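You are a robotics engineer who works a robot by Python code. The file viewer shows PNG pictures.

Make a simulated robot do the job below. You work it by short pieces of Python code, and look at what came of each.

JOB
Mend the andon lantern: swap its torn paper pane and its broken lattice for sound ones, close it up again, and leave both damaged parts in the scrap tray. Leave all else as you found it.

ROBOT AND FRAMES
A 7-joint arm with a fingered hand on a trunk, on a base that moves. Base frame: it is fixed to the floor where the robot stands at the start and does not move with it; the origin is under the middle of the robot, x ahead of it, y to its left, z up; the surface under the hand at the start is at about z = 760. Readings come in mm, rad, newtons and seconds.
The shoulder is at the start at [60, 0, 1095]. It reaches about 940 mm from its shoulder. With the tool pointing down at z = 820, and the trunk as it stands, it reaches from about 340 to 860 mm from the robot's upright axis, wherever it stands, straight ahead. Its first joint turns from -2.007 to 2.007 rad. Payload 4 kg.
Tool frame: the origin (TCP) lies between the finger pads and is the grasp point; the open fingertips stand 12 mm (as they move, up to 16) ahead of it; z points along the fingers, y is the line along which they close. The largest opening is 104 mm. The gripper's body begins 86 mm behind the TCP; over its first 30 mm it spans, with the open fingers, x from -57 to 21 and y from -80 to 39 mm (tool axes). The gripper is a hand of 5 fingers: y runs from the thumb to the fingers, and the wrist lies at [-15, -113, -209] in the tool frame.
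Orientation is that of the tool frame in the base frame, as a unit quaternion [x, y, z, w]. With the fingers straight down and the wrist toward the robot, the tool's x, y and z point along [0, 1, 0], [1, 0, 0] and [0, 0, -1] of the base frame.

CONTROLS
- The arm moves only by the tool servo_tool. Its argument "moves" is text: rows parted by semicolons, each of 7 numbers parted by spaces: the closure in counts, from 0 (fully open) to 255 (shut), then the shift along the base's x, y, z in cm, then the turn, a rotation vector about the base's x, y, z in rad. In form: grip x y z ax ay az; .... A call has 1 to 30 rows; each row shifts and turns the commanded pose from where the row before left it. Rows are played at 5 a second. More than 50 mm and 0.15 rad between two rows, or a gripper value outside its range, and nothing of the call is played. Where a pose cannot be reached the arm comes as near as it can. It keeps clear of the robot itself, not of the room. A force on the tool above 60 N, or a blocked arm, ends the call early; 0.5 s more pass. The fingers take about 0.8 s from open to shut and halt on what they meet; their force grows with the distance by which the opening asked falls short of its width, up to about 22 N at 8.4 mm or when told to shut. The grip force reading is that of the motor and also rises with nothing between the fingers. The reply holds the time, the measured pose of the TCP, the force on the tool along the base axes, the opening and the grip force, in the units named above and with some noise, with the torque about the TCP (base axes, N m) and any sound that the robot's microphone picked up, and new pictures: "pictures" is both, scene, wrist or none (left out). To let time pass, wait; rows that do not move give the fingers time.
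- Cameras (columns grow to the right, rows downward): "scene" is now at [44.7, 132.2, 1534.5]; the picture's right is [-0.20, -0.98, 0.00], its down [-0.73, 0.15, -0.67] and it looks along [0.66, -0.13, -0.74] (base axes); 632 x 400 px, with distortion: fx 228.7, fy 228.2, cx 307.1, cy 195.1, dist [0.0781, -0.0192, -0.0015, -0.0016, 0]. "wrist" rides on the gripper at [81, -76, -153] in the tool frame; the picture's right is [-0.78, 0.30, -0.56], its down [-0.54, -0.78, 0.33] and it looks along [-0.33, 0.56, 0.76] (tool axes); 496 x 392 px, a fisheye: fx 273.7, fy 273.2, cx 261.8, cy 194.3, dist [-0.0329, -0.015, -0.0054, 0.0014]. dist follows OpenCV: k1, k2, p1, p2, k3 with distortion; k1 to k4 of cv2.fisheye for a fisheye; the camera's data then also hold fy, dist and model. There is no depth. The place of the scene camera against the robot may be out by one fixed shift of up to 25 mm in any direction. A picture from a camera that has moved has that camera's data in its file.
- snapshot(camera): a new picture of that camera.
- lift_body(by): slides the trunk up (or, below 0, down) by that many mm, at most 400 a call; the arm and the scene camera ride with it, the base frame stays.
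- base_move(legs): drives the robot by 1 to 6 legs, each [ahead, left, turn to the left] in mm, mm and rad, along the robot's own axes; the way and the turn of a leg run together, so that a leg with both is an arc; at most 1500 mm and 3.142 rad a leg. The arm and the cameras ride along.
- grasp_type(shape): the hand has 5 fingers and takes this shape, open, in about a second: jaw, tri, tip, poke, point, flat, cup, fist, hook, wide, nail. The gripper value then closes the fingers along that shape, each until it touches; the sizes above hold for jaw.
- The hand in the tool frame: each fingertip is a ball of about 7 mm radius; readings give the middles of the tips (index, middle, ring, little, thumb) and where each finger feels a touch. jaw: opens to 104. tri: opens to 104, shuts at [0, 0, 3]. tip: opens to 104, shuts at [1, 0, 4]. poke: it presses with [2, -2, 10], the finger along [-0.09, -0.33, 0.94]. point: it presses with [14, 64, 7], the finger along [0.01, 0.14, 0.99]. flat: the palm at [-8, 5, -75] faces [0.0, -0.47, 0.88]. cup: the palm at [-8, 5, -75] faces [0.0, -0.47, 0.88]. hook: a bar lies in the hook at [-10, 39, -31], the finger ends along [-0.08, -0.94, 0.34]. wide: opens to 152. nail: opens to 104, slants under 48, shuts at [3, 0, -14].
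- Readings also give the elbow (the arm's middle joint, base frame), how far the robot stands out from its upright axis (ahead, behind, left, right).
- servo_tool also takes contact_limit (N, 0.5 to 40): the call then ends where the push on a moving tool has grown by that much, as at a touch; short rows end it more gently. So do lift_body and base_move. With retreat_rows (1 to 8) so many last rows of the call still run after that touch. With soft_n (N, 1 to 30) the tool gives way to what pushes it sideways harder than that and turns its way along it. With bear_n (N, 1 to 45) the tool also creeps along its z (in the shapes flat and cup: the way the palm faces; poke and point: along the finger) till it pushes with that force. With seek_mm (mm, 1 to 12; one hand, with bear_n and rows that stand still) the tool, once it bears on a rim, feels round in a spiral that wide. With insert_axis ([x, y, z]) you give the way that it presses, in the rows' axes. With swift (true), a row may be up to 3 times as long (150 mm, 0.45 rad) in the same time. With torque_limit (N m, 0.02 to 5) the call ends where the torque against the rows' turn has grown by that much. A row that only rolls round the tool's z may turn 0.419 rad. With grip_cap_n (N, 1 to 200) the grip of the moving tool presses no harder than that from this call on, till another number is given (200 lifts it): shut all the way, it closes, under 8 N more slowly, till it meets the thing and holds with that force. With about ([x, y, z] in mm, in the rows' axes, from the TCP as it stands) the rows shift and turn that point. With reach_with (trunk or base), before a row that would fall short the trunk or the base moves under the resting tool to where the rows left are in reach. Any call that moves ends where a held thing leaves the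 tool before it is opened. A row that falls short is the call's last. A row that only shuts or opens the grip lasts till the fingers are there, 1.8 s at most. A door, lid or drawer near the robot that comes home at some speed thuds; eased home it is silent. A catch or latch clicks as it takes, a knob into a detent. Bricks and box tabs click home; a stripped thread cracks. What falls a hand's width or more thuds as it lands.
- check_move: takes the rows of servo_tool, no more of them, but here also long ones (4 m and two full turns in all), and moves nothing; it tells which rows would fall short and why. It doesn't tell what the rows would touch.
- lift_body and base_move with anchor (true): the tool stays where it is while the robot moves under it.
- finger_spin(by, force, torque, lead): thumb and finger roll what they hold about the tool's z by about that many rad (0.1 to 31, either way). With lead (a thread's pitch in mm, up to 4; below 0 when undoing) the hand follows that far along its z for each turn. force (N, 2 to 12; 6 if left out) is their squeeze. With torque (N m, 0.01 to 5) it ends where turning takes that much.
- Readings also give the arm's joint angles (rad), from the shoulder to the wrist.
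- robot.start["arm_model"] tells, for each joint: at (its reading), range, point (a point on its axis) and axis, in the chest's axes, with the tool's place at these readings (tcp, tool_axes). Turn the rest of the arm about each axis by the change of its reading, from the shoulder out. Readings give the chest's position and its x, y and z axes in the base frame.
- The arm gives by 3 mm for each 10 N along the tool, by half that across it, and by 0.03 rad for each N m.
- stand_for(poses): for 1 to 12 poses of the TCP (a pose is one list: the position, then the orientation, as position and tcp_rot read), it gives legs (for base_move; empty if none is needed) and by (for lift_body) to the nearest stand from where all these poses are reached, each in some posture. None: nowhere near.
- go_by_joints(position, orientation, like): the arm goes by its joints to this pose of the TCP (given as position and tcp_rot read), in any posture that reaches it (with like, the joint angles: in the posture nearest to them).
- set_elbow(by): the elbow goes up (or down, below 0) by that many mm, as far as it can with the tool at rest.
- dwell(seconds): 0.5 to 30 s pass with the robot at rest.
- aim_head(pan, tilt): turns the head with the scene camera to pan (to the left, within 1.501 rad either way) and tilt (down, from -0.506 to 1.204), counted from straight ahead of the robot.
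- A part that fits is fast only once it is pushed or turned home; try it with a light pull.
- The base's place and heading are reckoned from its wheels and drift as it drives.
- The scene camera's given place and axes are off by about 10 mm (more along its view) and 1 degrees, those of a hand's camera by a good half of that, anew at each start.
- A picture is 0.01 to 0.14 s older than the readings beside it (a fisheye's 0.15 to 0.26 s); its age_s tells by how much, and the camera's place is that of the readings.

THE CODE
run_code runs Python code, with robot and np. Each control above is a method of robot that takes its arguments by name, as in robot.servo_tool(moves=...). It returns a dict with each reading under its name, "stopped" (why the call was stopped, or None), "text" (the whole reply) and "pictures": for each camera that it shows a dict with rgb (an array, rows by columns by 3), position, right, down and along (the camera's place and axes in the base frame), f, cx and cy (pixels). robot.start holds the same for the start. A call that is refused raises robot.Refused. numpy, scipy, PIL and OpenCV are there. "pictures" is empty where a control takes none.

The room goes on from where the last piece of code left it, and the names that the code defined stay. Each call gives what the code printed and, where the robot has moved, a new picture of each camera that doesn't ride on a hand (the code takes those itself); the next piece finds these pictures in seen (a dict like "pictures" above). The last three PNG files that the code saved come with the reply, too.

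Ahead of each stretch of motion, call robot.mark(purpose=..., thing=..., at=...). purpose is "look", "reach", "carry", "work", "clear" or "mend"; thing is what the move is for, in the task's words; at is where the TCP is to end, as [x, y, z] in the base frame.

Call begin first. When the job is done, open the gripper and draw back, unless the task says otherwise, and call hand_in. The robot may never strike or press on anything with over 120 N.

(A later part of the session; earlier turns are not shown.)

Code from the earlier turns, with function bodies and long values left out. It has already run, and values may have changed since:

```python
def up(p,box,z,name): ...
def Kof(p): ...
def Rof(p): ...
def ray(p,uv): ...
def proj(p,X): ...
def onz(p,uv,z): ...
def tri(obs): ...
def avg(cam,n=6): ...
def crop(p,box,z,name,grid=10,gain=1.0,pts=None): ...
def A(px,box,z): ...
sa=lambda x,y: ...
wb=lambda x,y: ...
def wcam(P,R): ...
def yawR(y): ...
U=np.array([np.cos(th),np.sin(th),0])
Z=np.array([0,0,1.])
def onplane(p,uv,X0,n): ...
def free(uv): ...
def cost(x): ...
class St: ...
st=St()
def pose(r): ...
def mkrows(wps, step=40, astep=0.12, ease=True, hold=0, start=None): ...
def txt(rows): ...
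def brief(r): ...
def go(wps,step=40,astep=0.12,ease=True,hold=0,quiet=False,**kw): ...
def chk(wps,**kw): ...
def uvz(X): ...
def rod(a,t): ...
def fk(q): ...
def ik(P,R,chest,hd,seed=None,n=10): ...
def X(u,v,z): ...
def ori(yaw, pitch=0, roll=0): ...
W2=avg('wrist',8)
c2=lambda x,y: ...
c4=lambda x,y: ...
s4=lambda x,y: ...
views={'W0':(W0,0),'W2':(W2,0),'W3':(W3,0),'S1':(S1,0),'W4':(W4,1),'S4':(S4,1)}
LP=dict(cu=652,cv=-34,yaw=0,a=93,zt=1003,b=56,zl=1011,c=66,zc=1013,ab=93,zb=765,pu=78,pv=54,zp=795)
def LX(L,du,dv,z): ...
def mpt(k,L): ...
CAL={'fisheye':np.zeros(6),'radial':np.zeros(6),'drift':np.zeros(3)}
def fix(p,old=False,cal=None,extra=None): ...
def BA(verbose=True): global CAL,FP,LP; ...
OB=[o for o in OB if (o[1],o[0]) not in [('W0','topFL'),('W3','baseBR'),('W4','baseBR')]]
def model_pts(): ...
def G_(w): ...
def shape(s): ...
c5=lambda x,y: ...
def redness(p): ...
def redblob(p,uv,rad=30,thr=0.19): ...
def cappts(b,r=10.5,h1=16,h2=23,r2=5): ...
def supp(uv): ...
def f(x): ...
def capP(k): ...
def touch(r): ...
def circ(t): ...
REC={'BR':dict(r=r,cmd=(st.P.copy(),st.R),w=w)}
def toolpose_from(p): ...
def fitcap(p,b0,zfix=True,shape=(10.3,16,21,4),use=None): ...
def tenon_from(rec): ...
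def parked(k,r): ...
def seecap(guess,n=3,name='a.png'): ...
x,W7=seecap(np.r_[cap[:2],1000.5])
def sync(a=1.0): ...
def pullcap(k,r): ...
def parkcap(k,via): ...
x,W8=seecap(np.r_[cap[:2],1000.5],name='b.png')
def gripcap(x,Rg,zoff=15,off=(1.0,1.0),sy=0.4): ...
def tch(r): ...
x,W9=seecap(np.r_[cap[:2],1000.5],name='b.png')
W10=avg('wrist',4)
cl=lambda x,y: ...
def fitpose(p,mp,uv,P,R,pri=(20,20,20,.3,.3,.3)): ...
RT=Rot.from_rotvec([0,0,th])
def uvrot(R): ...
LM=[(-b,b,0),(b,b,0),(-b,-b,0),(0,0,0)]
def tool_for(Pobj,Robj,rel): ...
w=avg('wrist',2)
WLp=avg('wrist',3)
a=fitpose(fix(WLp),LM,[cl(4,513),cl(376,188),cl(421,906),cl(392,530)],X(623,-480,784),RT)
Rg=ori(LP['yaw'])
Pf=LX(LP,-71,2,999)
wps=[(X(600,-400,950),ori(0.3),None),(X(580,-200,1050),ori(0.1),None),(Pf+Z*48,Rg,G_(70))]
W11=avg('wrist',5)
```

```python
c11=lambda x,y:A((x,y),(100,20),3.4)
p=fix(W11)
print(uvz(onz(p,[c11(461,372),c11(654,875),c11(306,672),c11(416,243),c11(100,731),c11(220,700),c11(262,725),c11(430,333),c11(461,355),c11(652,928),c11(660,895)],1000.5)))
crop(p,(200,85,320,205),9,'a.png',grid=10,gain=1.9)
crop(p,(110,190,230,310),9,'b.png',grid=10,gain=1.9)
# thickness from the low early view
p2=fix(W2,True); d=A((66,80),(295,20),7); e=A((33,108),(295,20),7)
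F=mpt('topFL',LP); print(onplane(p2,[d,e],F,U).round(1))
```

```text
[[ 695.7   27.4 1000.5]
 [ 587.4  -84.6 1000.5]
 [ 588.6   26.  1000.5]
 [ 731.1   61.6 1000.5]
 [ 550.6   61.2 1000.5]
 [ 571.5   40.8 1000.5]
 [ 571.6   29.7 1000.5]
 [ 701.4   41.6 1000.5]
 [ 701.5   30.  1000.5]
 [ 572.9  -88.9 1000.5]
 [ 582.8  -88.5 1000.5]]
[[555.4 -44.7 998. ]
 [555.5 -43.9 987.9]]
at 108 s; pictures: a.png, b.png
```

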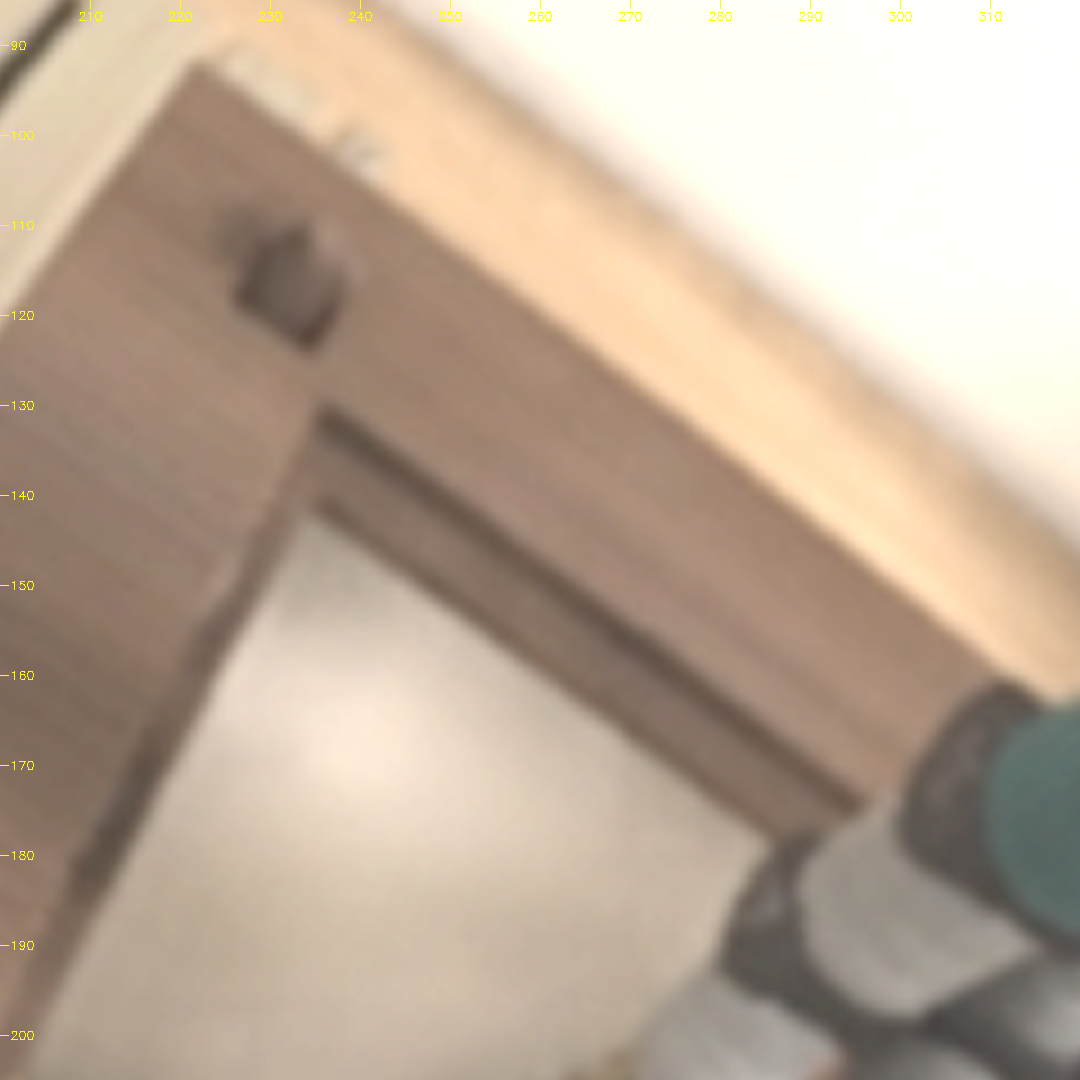

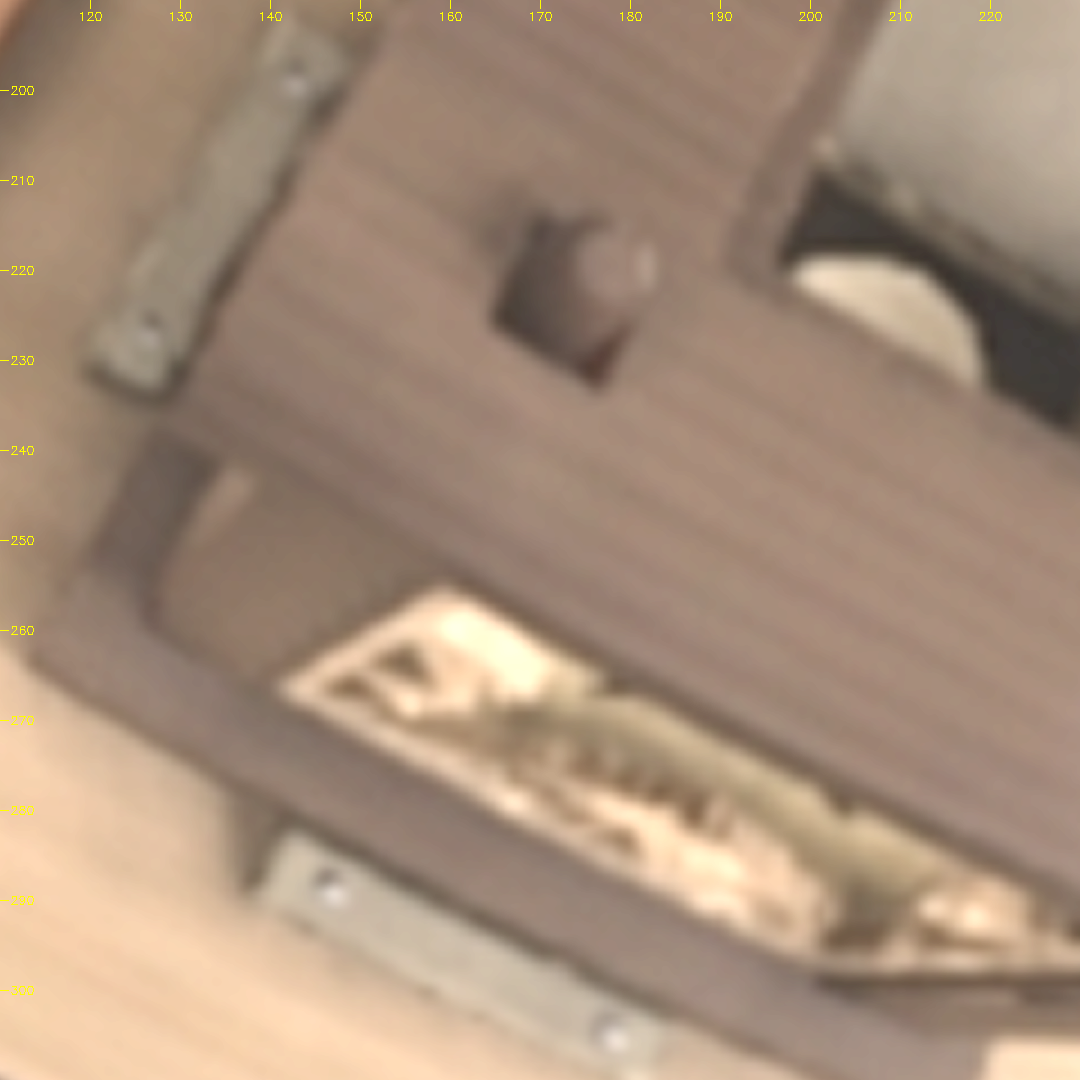

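```python
c7=lambda x,y:A((x,y),(130,120),3.5)
views.update(W7=(W7,1),W8=(W8,1),W9=(W9,1),W10=(W10,1),W11=(W11,1))
OB+=[('scrL','W11',(147,288.5)),('scrR','W11',(178,304.8)),('scrL','W10',c5(170,827)),('scrR','W10',c5(255,921)),('scrL','W7',c7(81,645)),('scrR','W7',c7(118,766)),
('scrL','W2',c2(352,496)),('scrR','W2',c2(385,604)),('scrL','W0',wb(170,937)),('scrR','W0',wb(268,1027)),
('trayBR','W11',c11(192,365)),('trayBR','W10',c5(402,320)),('trayBR','W7',c7(473,303)),('trayBR','W0',wb(290,432)),('trayBR','S1',sa(412,533)),
('latC','W10',c5(612,679)),('latFL','W10',c5(290,642)),('latBL','W10',c5(612,386)),('latFR','W10',c5(619,993)),('topBL','W10',c5(600,252)),
('latFL','W7',c7(441,511)),('latFR','W7',c7(559,918)),('latBR','W7',c7(808,746)),('topFL','W7',c7(248,404)),
('latBL','W8',c7(476,529)),('latFL','W8',c7(567,940)),('latFR','W8',c7(823,783)),('topBL','W8',c7(297,402)),
('latBR','W9',c7(180,33)),('topFR','W9',c7(501,556)),
('topBL','W11',(221.8,91.5)),('paneBL','W11',(140.6,266.5)),('paneBL','W7',c7(125,579)),('baseFL','W11',(113,263))]
LPt=dict(LP); CAL_old={k:v.copy() for k,v in CAL.items()}
BA()
for k in ('scrL','scrR','trayBR'):
    for kk,v,uv in OB:
        if kk==k and v[0]=='W': print(k,v,(uvz(onz(fix(views[v][0],views[v][1]==0),[uv],FP[k][2]))-uvz(FP[k]))[0].round(1))
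print({k:st.last[k] for k in ('robot x, y, heading','chest position','chest axes')})
for k in REC: print(k,{j:REC[k]['r'][j] for j in ('robot x, y, heading','chest position','chest axes')})
```

```text
{'fisheye': [-8.3188, -7.0549, 0.4341, 0.005, -0.0015, -0.0027], 'radial': [6.5715, 6.1481, 17.3405, 0.0069, 0.0076, 0.0058], 'drift': [-2.8823, -1.5572, -0.0041]} [0.5 0.6 1.  2.  1.8 2.2]
{'cu': (646.7, 0.5), 'cv': (-29.8, 0.5), 'yaw': (0.008, 0.003), 'a': (91.3, 0.3), 'zt': (997.7, 1.0), 'b': (55.6, 0.2), 'zl': (1006.9, 0.9), 'c': (66.1, 0.3), 'zc': (1008.5, 1.1), 'ab': (91.9, 0.5), 'zb': (760.6, 2.1), 'pu': (77.1, 0.7), 'pv': (53.4, 0.4), 'zp': (788.5, 1.7)}
{'scrL': [545.9, -2.7, 766.6], 'scrR': [544.8, -59.0, 770.8], 'sp1B': [983.4, 290.5, 960.9], 'sp1F': [869.7, 289.8, 961.6], 'sp2B': [984.0, 252.8, 960.0], 'sp2F': [869.0, 253.5, 957.8], 'trayBR': [800.0, 126.2, 778.8], 'trayFL': [530.3, 289.6, 785.4], 'trayFR': [529.5, 121.7, 781.5]}
cost 91.6883681144499 152 [('W0', 'baseFR', [-1.4, -0.1]), ('S1', 'topFL', [1.5, 0.3]), ('W4', 'topFR', [0.5, -1.5]), ('W4', 'latBR', [0.4, 1.3]), ('W4', 'paneBR', [-0.1, 2.5]), ('W7', 'latFL', [-0.3, 1.6])]
scrL W11 [-0.8  0.2  0. ]
scrL W10 [-1.   0.1  0. ]
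scrL W7 [0.2 0.3 0. ]
scrL W2 [-3.   0.2  0. ]
scrL W0 [3.  0.6 0. ]
scrR W11 [-0.7  1.1  0. ]
scrR W10 [0.5 0.3 0. ]
scrR W7 [ 0.9 -0.8  0. ]
scrR W2 [-2.3  1.6  0. ]
scrR W0 [-0.5 -1.2  0. ]
trayBR W11 [-1.  -1.6  0. ]
trayBR W10 [0.4 0.1 0. ]
trayBR W7 [-0.7  2.4  0. ]
trayBR W0 [ 3.6 -0.6  0. ]
{'robot x, y, heading': [220.1, -4.0, -0.181], 'chest position': [221.3, -3.5, 1227.7], 'chest axes': [[0.9825, -0.1863, -0.0006], [0.1863, 0.9825, -0.0001], [0.0006, 0.0, 1.0]]}
BR {'robot x, y, heading': [220.2, -4.0, -0.181], 'chest position': [221.2, -5.0, 1228.5], 'chest axes': [[0.9825, -0.1863, -0.0011], [0.1863, 0.9825, 0.0008], [0.0009, -0.001, 1.0]]}
FL {'robot x, y, heading': [220.1, -4.0, -0.181], 'chest position': [220.8, -4.2, 1226.3], 'chest axes': [[0.9825, -0.1863, -0.0007], [0.1863, 0.9825, 0.0004], [0.0006, -0.0005, 1.0]]}
BL {'robot x, y, heading': [220.1, -4.0, -0.181], 'chest position': [221.2, -2.7, 1230.4], 'chest axes': [[0.9825, -0.1863, -0.0013], [0.1863, 0.9825, -0.0012], [0.0015, 0.0009, 1.0]]}
FR {'robot x, y, heading': [220.1, -4.0, -0.181], 'chest position': [220.0, -2.6, 1230.0], 'chest axes': [[0.9825, -0.1863, -0.001], [0.1863, 0.9825, -0.0006], [0.0011, 0.0004, 1.0]]}
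lat {'robot x, y, heading': [220.1, -4.0, -0.181], 'chest position': [220.3, -4.9, 1228.7], 'chest axes': [[0.9825, -0.1863, -0.0008], [0.1863, 0.9825, 0.0001], [0.0007, -0.0002, 1.0]]}
at 108 s; pictures: none, as the robot has not moved
```

```python
sync(0.6)
Pf=X(573.5,-26,996.5)
r=go([(Pf,Rg,G_(64))],step=14,contact_limit=4)
if not r['stopped']:
    r=go([(None,None,255)],hold=4,grip_cap_n=22)
WF0=avg('wrist',4); crop(fix(WF0),(100,20,440,352),3.4,'a.png',grid=20,gain=1.5)
```

```text
time_s: 110.8 | position: [558.8, -132.2, 994.5] | tcp_rot: [0.768, 0.64, 0.003, 0.0] | ft_force: [0.3, 0.7, 0.2] | wrist_torque: [-0.03, 0.01, -0.01] | grip_width: 65.0 | finger_force: 0.1 | fingertips: [[5.4, 39.0, 4.5], [-11.6, 38.9, 3.6], [-27.3, 40.0, 0.1], [-41.8, 41.2, -12.9], [0.1, -40.3, 3.5]] | joint angles: [1.011, 0.501, 0.621, 2.56, -0.091, -0.412, -0.447] | elbow: [340.7, -172.4, 1535.4] | joints allow a turn about the tool's z of: [6.283, -4.189]
   err [-0.1 -1.2 -2. ] [ 0.004 -0.005 -0.001] stopped: None rows 5
time_s: 113.2 | position: [558.8, -131.9, 994.2] | tcp_rot: [0.767, 0.642, 0.002, -0.001] | ft_force: [0.6, 0.4, 0.4] | mean force: [0.22, 0.23, 0.01] | wrist_torque: [0.02, 0.01, 0.06] | grip_width: 32.7 | finger_force: 22.1 | fingertips: [[5.8, 23.6, 3.7], [-11.2, 24.9, 3.4], [-28.3, 25.4, 0.1], [-43.1, 18.6, -12.0], [-0.6, -26.7, 2.7]] | touch: [[6.0, 19.7, 4.8], [-10.3, 19.5, 4.0], [-26.9, 20.6, 0.4], -, [-0.9, -21.8, 3.3]] | joint angles: [1.009, 0.501, 0.621, 2.56, -0.093, -0.412, -0.447] | elbow: [339.0, -173.8, 1534.2] | joints allow a turn about the tool's z of: [6.283, -4.189]
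   err [-0.1 -0.9 -2.3] [ 0.004 -0.002  0.003] stopped: None rows 5
at 113 s; pictures: scene, a.png
```

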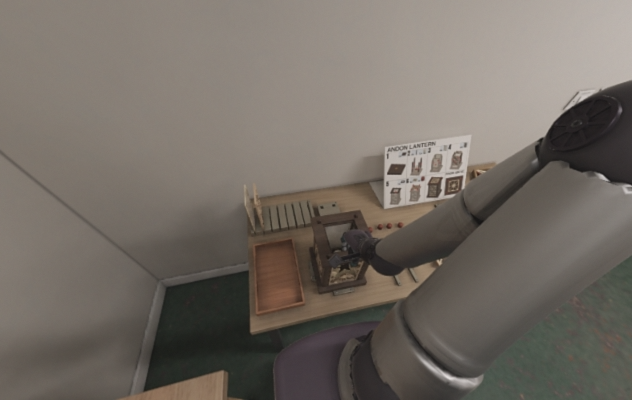

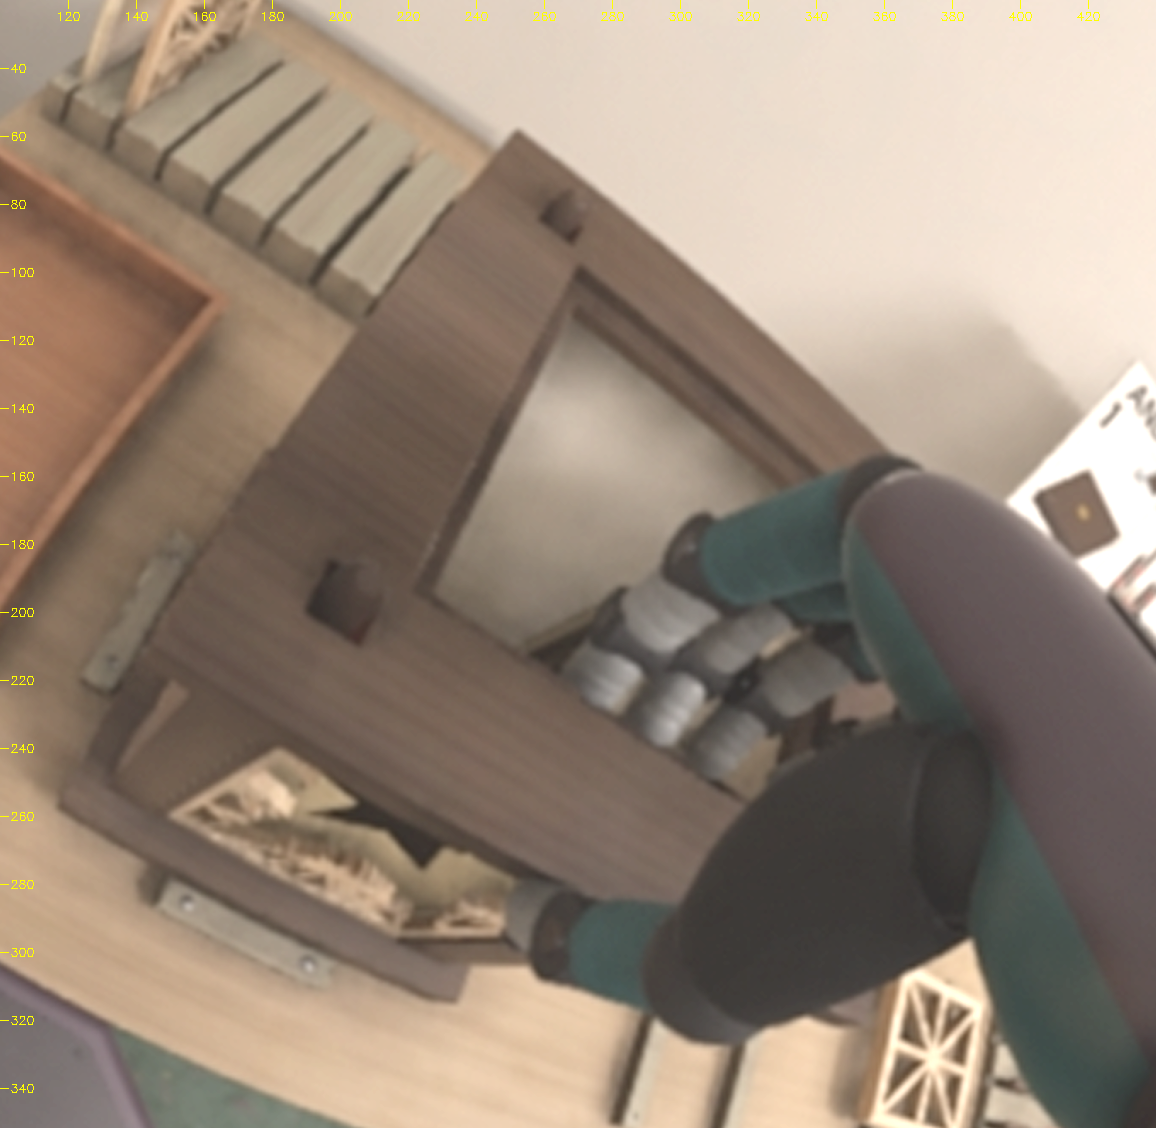

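```python
REC['frame']=dict(r=r,w=WF0,cmd=(st.P.copy(),st.R))
robot.mark(purpose='carry',thing='top frame, to the long rests',at=list(X(562,-277,778).round()))
r=go([(st.P+Z*18,None,255)],step=4,contact_limit=7)
w=avg('wrist',3); WF1=w; crop(fix(w),(100,20,440,352),3.4,'a.png',grid=20,gain=1.5)
```

```text
time_s: 114.7 | position: [556.9, -132.1, 1011.9] | tcp_rot: [0.767, 0.642, 0.001, -0.001] | ft_force: [-0.1, -0.1, -1.4] | wrist_torque: [0.06, 0.15, 0.11] | grip_width: 32.4 | finger_force: 22.0 | fingertips: [[5.8, 23.6, 3.7], [-11.2, 24.9, 3.4], [-28.1, 25.3, 1.1], [-43.1, 18.6, -12.0], [0.8, -26.8, 3.4]] | touch: [[6.1, 20.2, 3.4], [-10.5, 19.4, 3.4], [-29.0, 19.5, 1.0], -, [-0.7, -21.7, 3.2]] | joint angles: [1.08, 0.415, 0.698, 2.566, -0.126, -0.328, -0.382] | elbow: [322.6, -150.0, 1548.6] | joints allow a turn about the tool's z of: [6.283, -4.189]
   err [-2.  -1.1 -2.6] [ 0.003 -0.     0.003] stopped: None rows 6
at 115 s; pictures: scene, a.png
```

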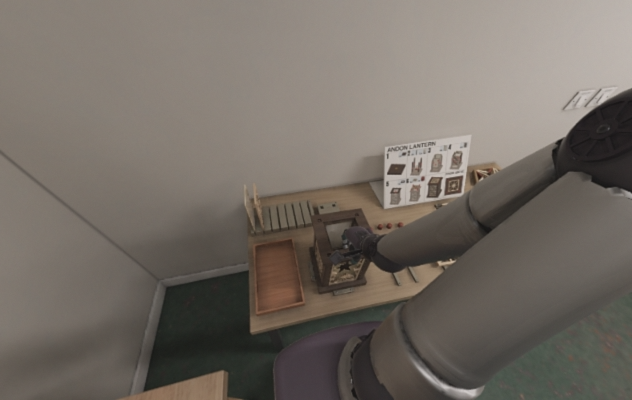

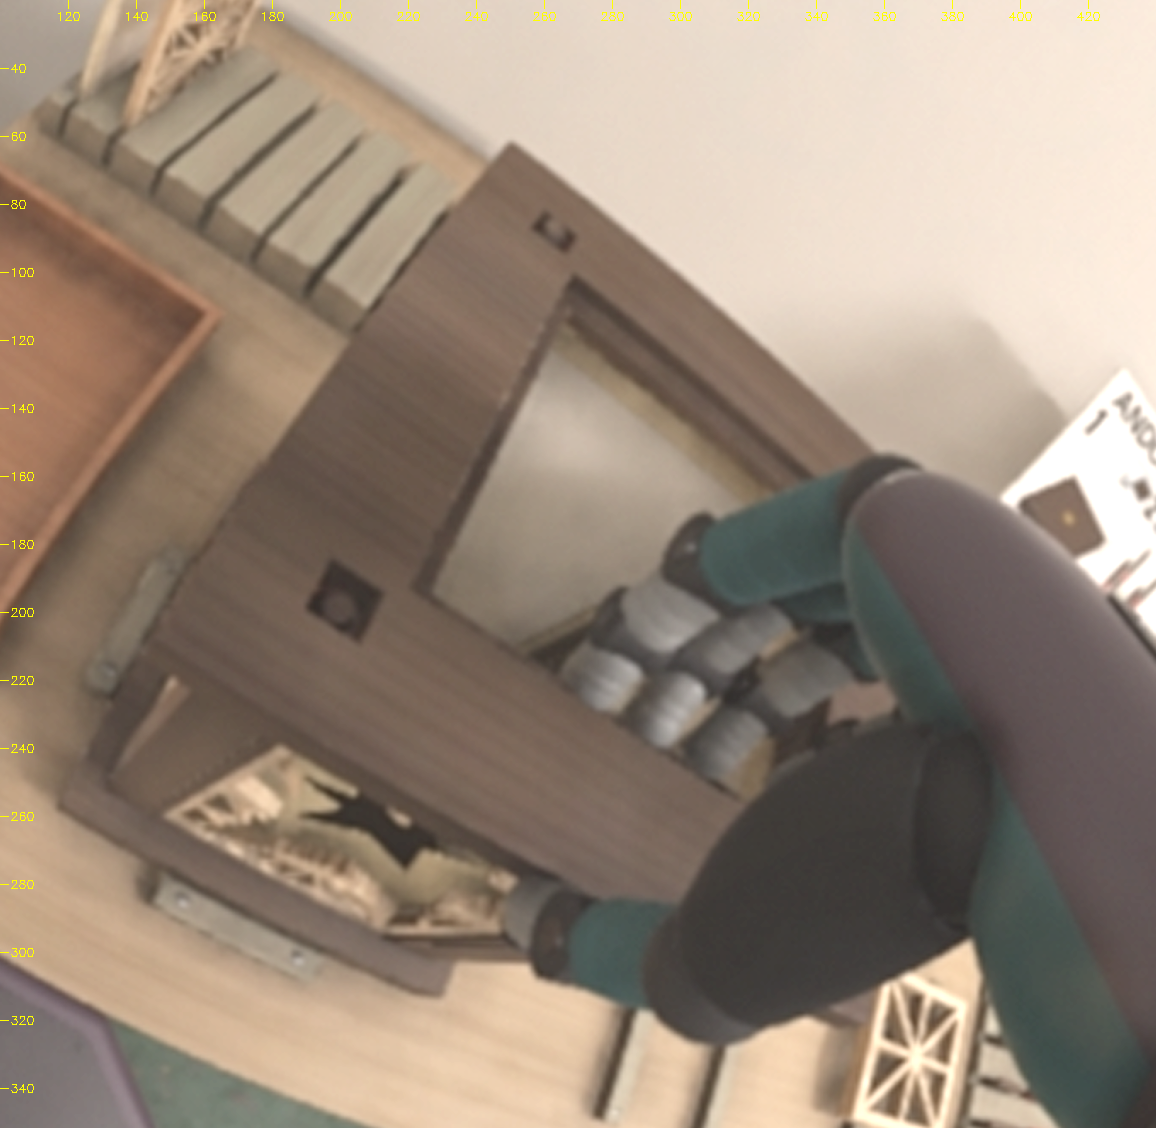

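```python
Rc=ori(LP['yaw'],0.03)
r=go([(st.P+Z*22,Rc,255)],step=7,contact_limit=7,quiet=True)
if not r['stopped']:
    w=avg('wrist',1); WF2=w
    wps=[(X(570,-70,1050),Rc,255),(X(567,-255,1035),Rc,255),(X(566,-275,930),Rc,255),(X(566,-275,800),Rc,255)]
    r=go(wps,step=32)
    w=avg('wrist',2); crop(fix(w),(100,20,440,352),3.4,'a.png',grid=20,gain=1.3)
```

```text
err [-1.4 -0.6 -3.6] [ 0.003  0.001 -0.   ] stopped: None rows 5
time_s: 120.8 | position: [506.8, -374.4, 796.6] | tcp_rot: [0.767, 0.642, 0.011, 0.01] | ft_force: [1.1, 0.2, -2.4] | wrist_torque: [0.04, 0.11, -0.01] | grip_width: 32.4 | finger_force: 22.4 | fingertips: [[5.8, 23.6, 3.7], [-11.2, 24.9, 3.4], [-27.1, 25.5, -0.4], [-43.1, 18.6, -12.0], [0.4, -26.5, 3.5]] | touch: [[5.8, 20.0, 3.6], [-10.5, 20.0, 3.9], [-27.0, 20.4, 1.7], -, [-0.3, -22.6, 3.1]] | joint angles: [1.681, 1.414, 0.648, 1.808, -0.761, -0.052, -0.81] | elbow: [173.9, -344.8, 1283.1] | joints allow a turn about the tool's z of: [6.283, -2.967]
   err [ 1.   0.  -3.4] [ 0.004 -0.    -0.   ] stopped: None rows 16
at 121 s; pictures: scene, a.png
```

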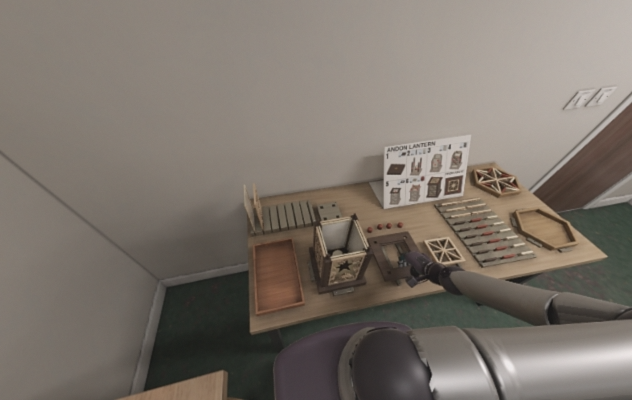

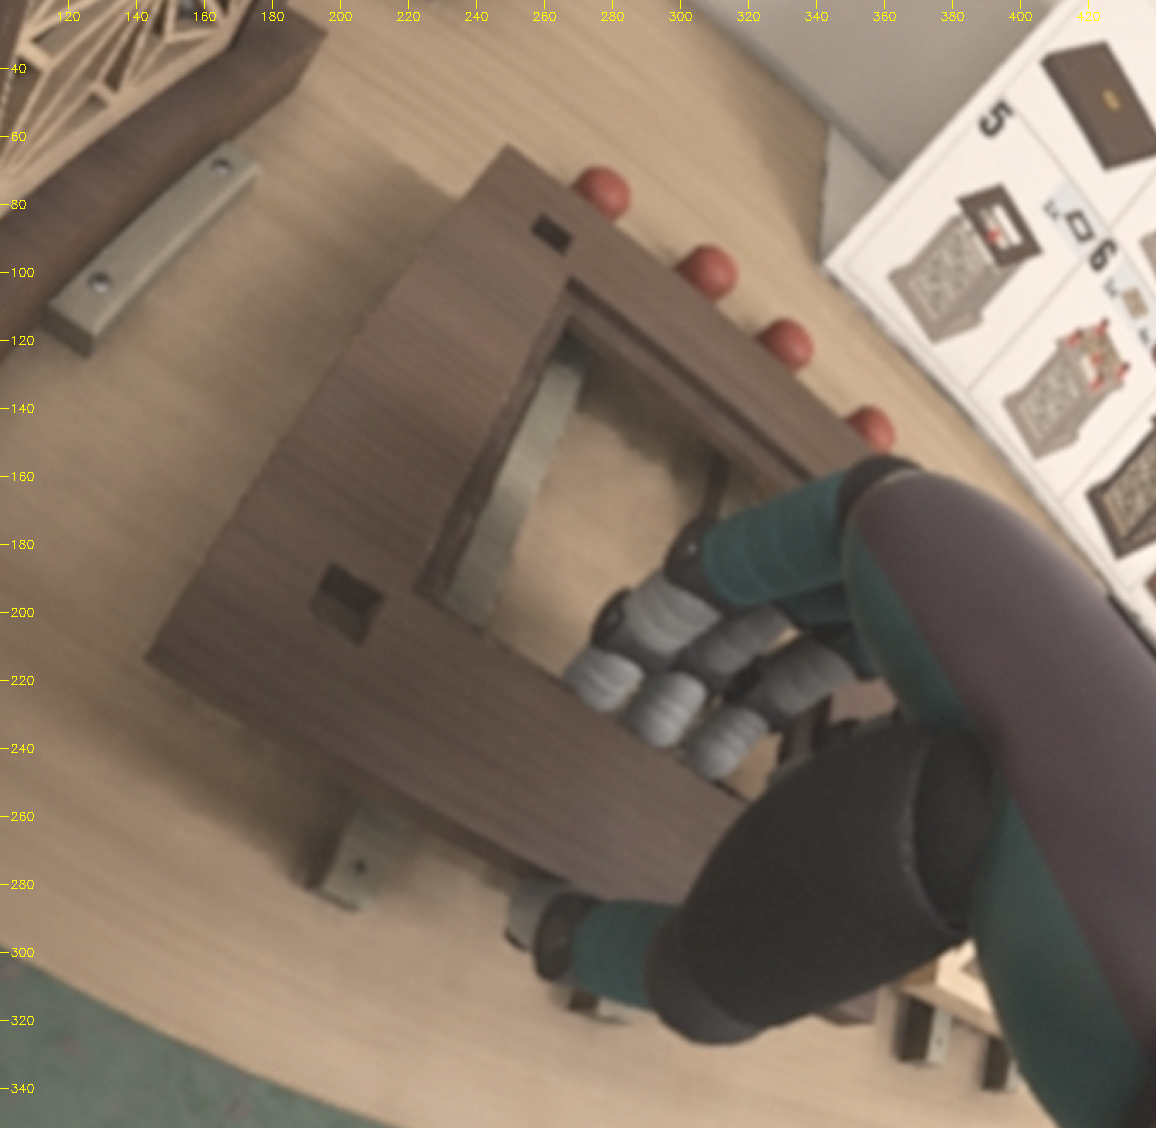

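```python
print(uvz(onz(fix(w),[c11(360,867)],772)))
r=go([(st.P-Z*26,ori(LP['yaw'],0.02),255)],step=4,contact_limit=4)
w=avg('wrist',2); REC['frame']['down']=(r,w); crop(fix(w),(100,20,440,352),3.4,'b.png',grid=20,gain=1.3)
```

```text
[[ 537.  -244.1  772. ]]
time_s: 122.8 | position: [504.0, -375.8, 778.1] | tcp_rot: [0.767, 0.642, 0.01, 0.009] | ft_force: [0.0, -0.7, 0.2] | wrist_torque: [0.01, 0.05, 0.02] | grip_width: 32.8 | finger_force: 22.4 | fingertips: [[5.8, 23.6, 3.7], [-11.2, 24.9, 3.4], [-27.1, 25.5, -0.4], [-43.1, 18.6, -12.0], [0.7, -27.9, 3.3]] | touch: [[6.5, 20.1, 3.4], [-11.1, 19.3, 4.0], [-27.5, 20.6, -0.4], -, [-0.3, -21.7, 2.3]] | joint angles: [1.676, 1.463, 0.637, 1.77, -0.777, -0.056, -0.822] | elbow: [176.3, -349.1, 1263.9] | joints allow a turn about the tool's z of: [6.283, -2.967] | stopped in row 8: the force on the tool changed by as much as was asked; the commanded pose now lies on the row's line, as far along as the tool got
   err [-1.8 -1.4  4.1] [ 0.003 -0.007 -0.   ] stopped: stopped in row 8: the force on the tool changed by as much as was asked; the commanded pose now lies on the row's line, as far along as the tool got rows 8
at 123 s; pictures: scene, b.png
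```

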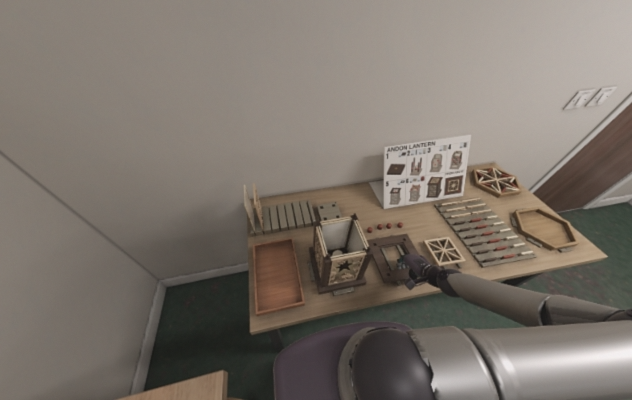

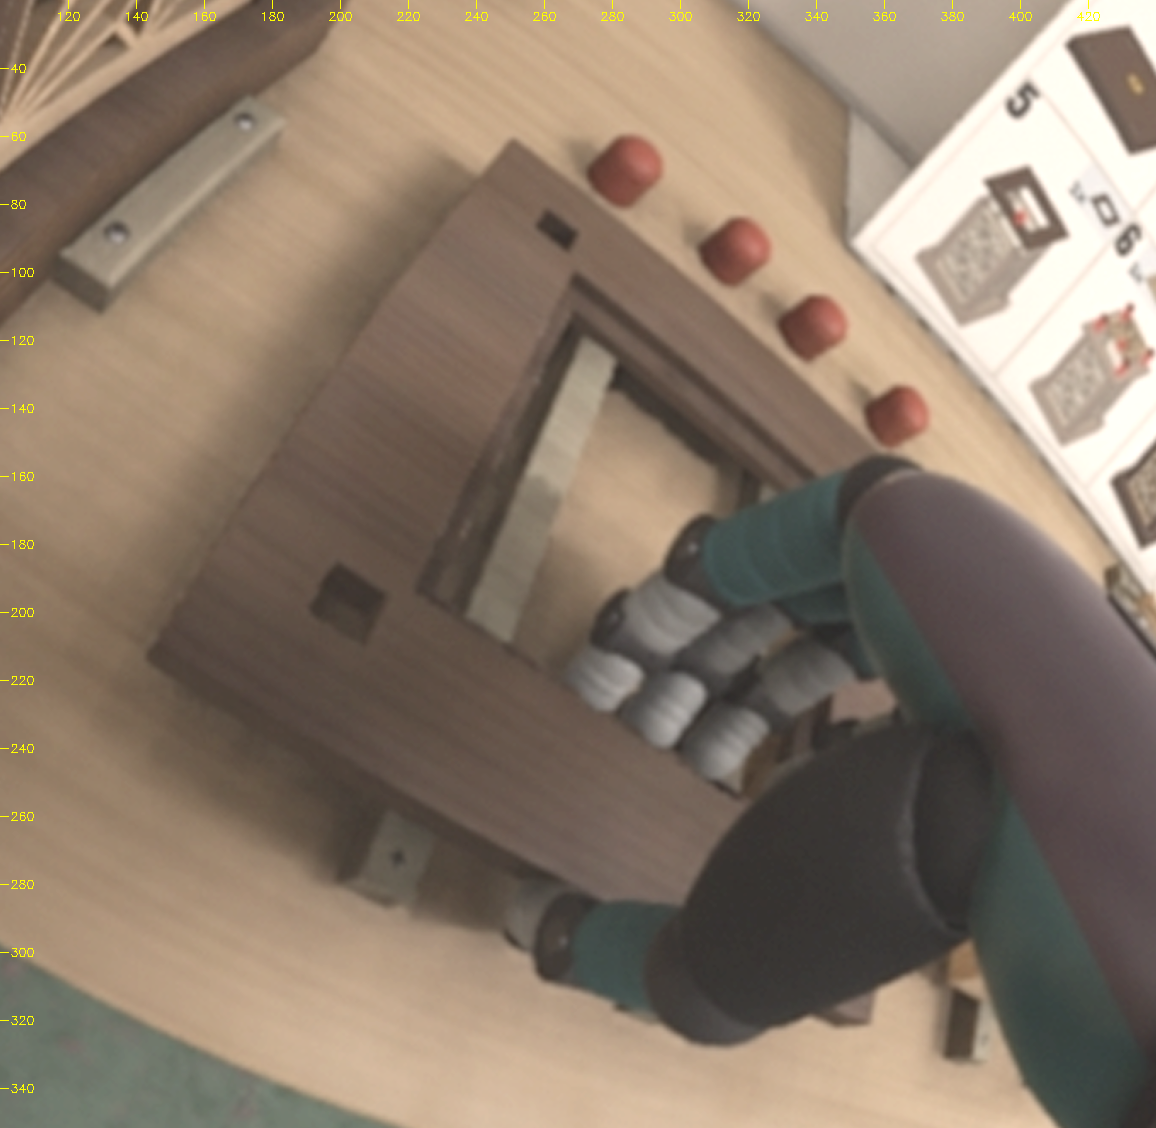

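```python
robot.mark(purpose='clear',thing='top frame',at=list((st.P+Z*50).round()))
r=go([(None,None,G_(62))],hold=1,quiet=True)
S12=avg('scene',5)
P=st.P.copy(); Rg=ori(LP['yaw'])
robot.mark(purpose='reach',thing='broken lattice',at=list(X(570,-26,985).round()))
wps=[(P+Z*50,Rg,None),(X(565,-265,950),Rg,None),(X(568,-170,1040),Rg,None),(X(572,-28,1035),Rg,G_(50))]
r=go(wps)
W12=avg('wrist',6); crop(fix(W12),(120,70,380,340),4.4,'a.png',grid=20,gain=1.4); crop(fix(S12),(300,200,385,300),10,'b.png',gain=1.3)
```

```text
err [0.  0.3 0.1] [ 0.001 -0.002  0.   ] stopped: None rows 2
time_s: 128.0 | position: [558.7, -130.7, 1033.5] | tcp_rot: [0.767, 0.641, -0.002, -0.001] | ft_force: [0.0, 0.3, 0.6] | wrist_torque: [-0.01, 0.01, 0.03] | grip_width: 49.5 | finger_force: 0.1 | fingertips: [[5.8, 32.0, 3.9], [-10.5, 31.6, 4.5], [-27.3, 32.8, 0.0], [-42.2, 34.5, -11.7], [-0.2, -31.8, 2.9]] | joint angles: [1.23, 0.325, 0.871, 2.564, -0.127, -0.225, -0.339] | elbow: [296.3, -126.5, 1563.6] | joints allow a turn about the tool's z of: [6.283, -4.014]
   err [ 1.6  2.  -1.5] [-0.001  0.004 -0.002] stopped: None rows 13
at 128 s; pictures: scene, a.png, b.png
```

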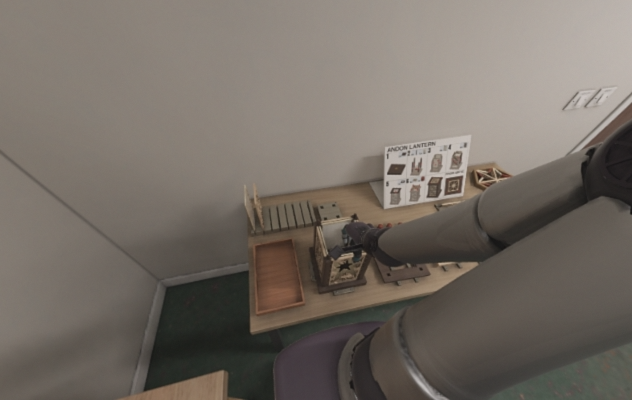

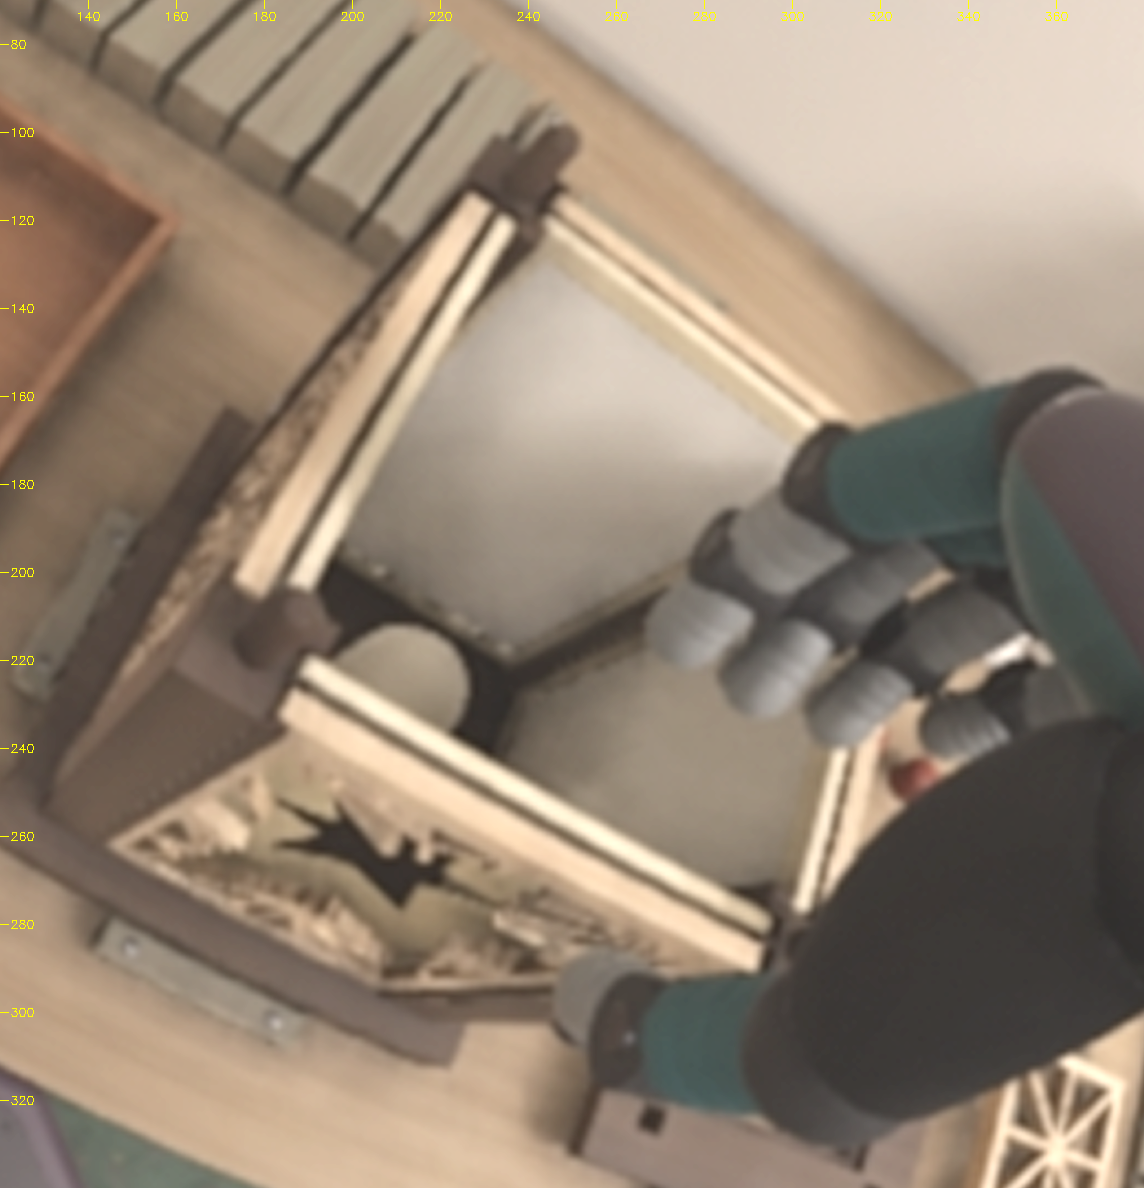

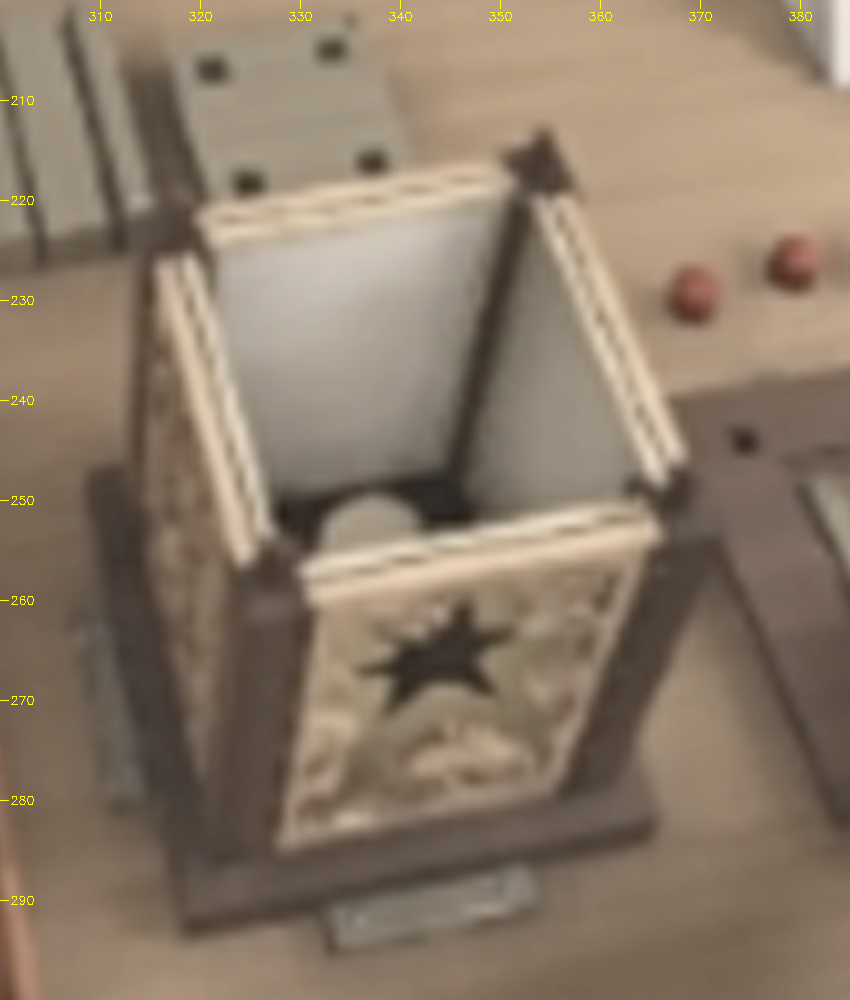

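```python
p=fix(W12)
crop(p,(150,185,230,265),13,'a.png',grid=10,gain=1.9)
crop(p,(210,85,280,155),14,'b.png',grid=10,gain=1.7)
crop(p,(255,235,335,315),13,'c.png',grid=10,gain=1.5)
c12=lambda x,y:A((x,y),(120,70),4.4)
for z in (987,):
    print('paper',uvz(onz(p,[c12(312,657),c12(301,677),c12(773,917),c12(768,933)],z)).tolist())
    print('lattice',uvz(onz(p,[c12(293,689),c12(279,713),c12(765,947),c12(759,968)],z)).tolist())
    print('left',uvz(onz(p,[c12(236,577),c12(267,596),c12(288,581),c12(310,589),c12(471,191),c12(491,206),c12(500,214),c12(517,227)],z)).tolist())
    print('back',uvz(onz(p,[c12(546,224),c12(552,213),c12(556,207),c12(567,194)],z)).tolist())
```

```text
paper [[582.6, 25.8, 987.0], [578.2, 26.0, 987.0], [583.6, -86.3, 987.0], [579.7, -86.2, 987.0]]
lattice [[575.5, 26.3, 987.0], [570.2, 26.7, 987.0], [576.5, -86.4, 987.0], [571.6, -86.4, 987.0]]
left [[587.9, 44.8, 987.0], [588.0, 38.2, 987.0], [592.8, 36.1, 987.0], [593.8, 31.9, 987.0], [699.8, 44.9, 987.0], [699.7, 39.1, 987.0], [699.3, 36.3, 987.0], [699.2, 31.2, 987.0]]
back [[705.8, 25.6, 987.0], [710.2, 25.7, 987.0], [712.7, 25.6, 987.0], [718.9, 24.8, 987.0]]
at 128 s; pictures: a.png, b.png, c.png
```

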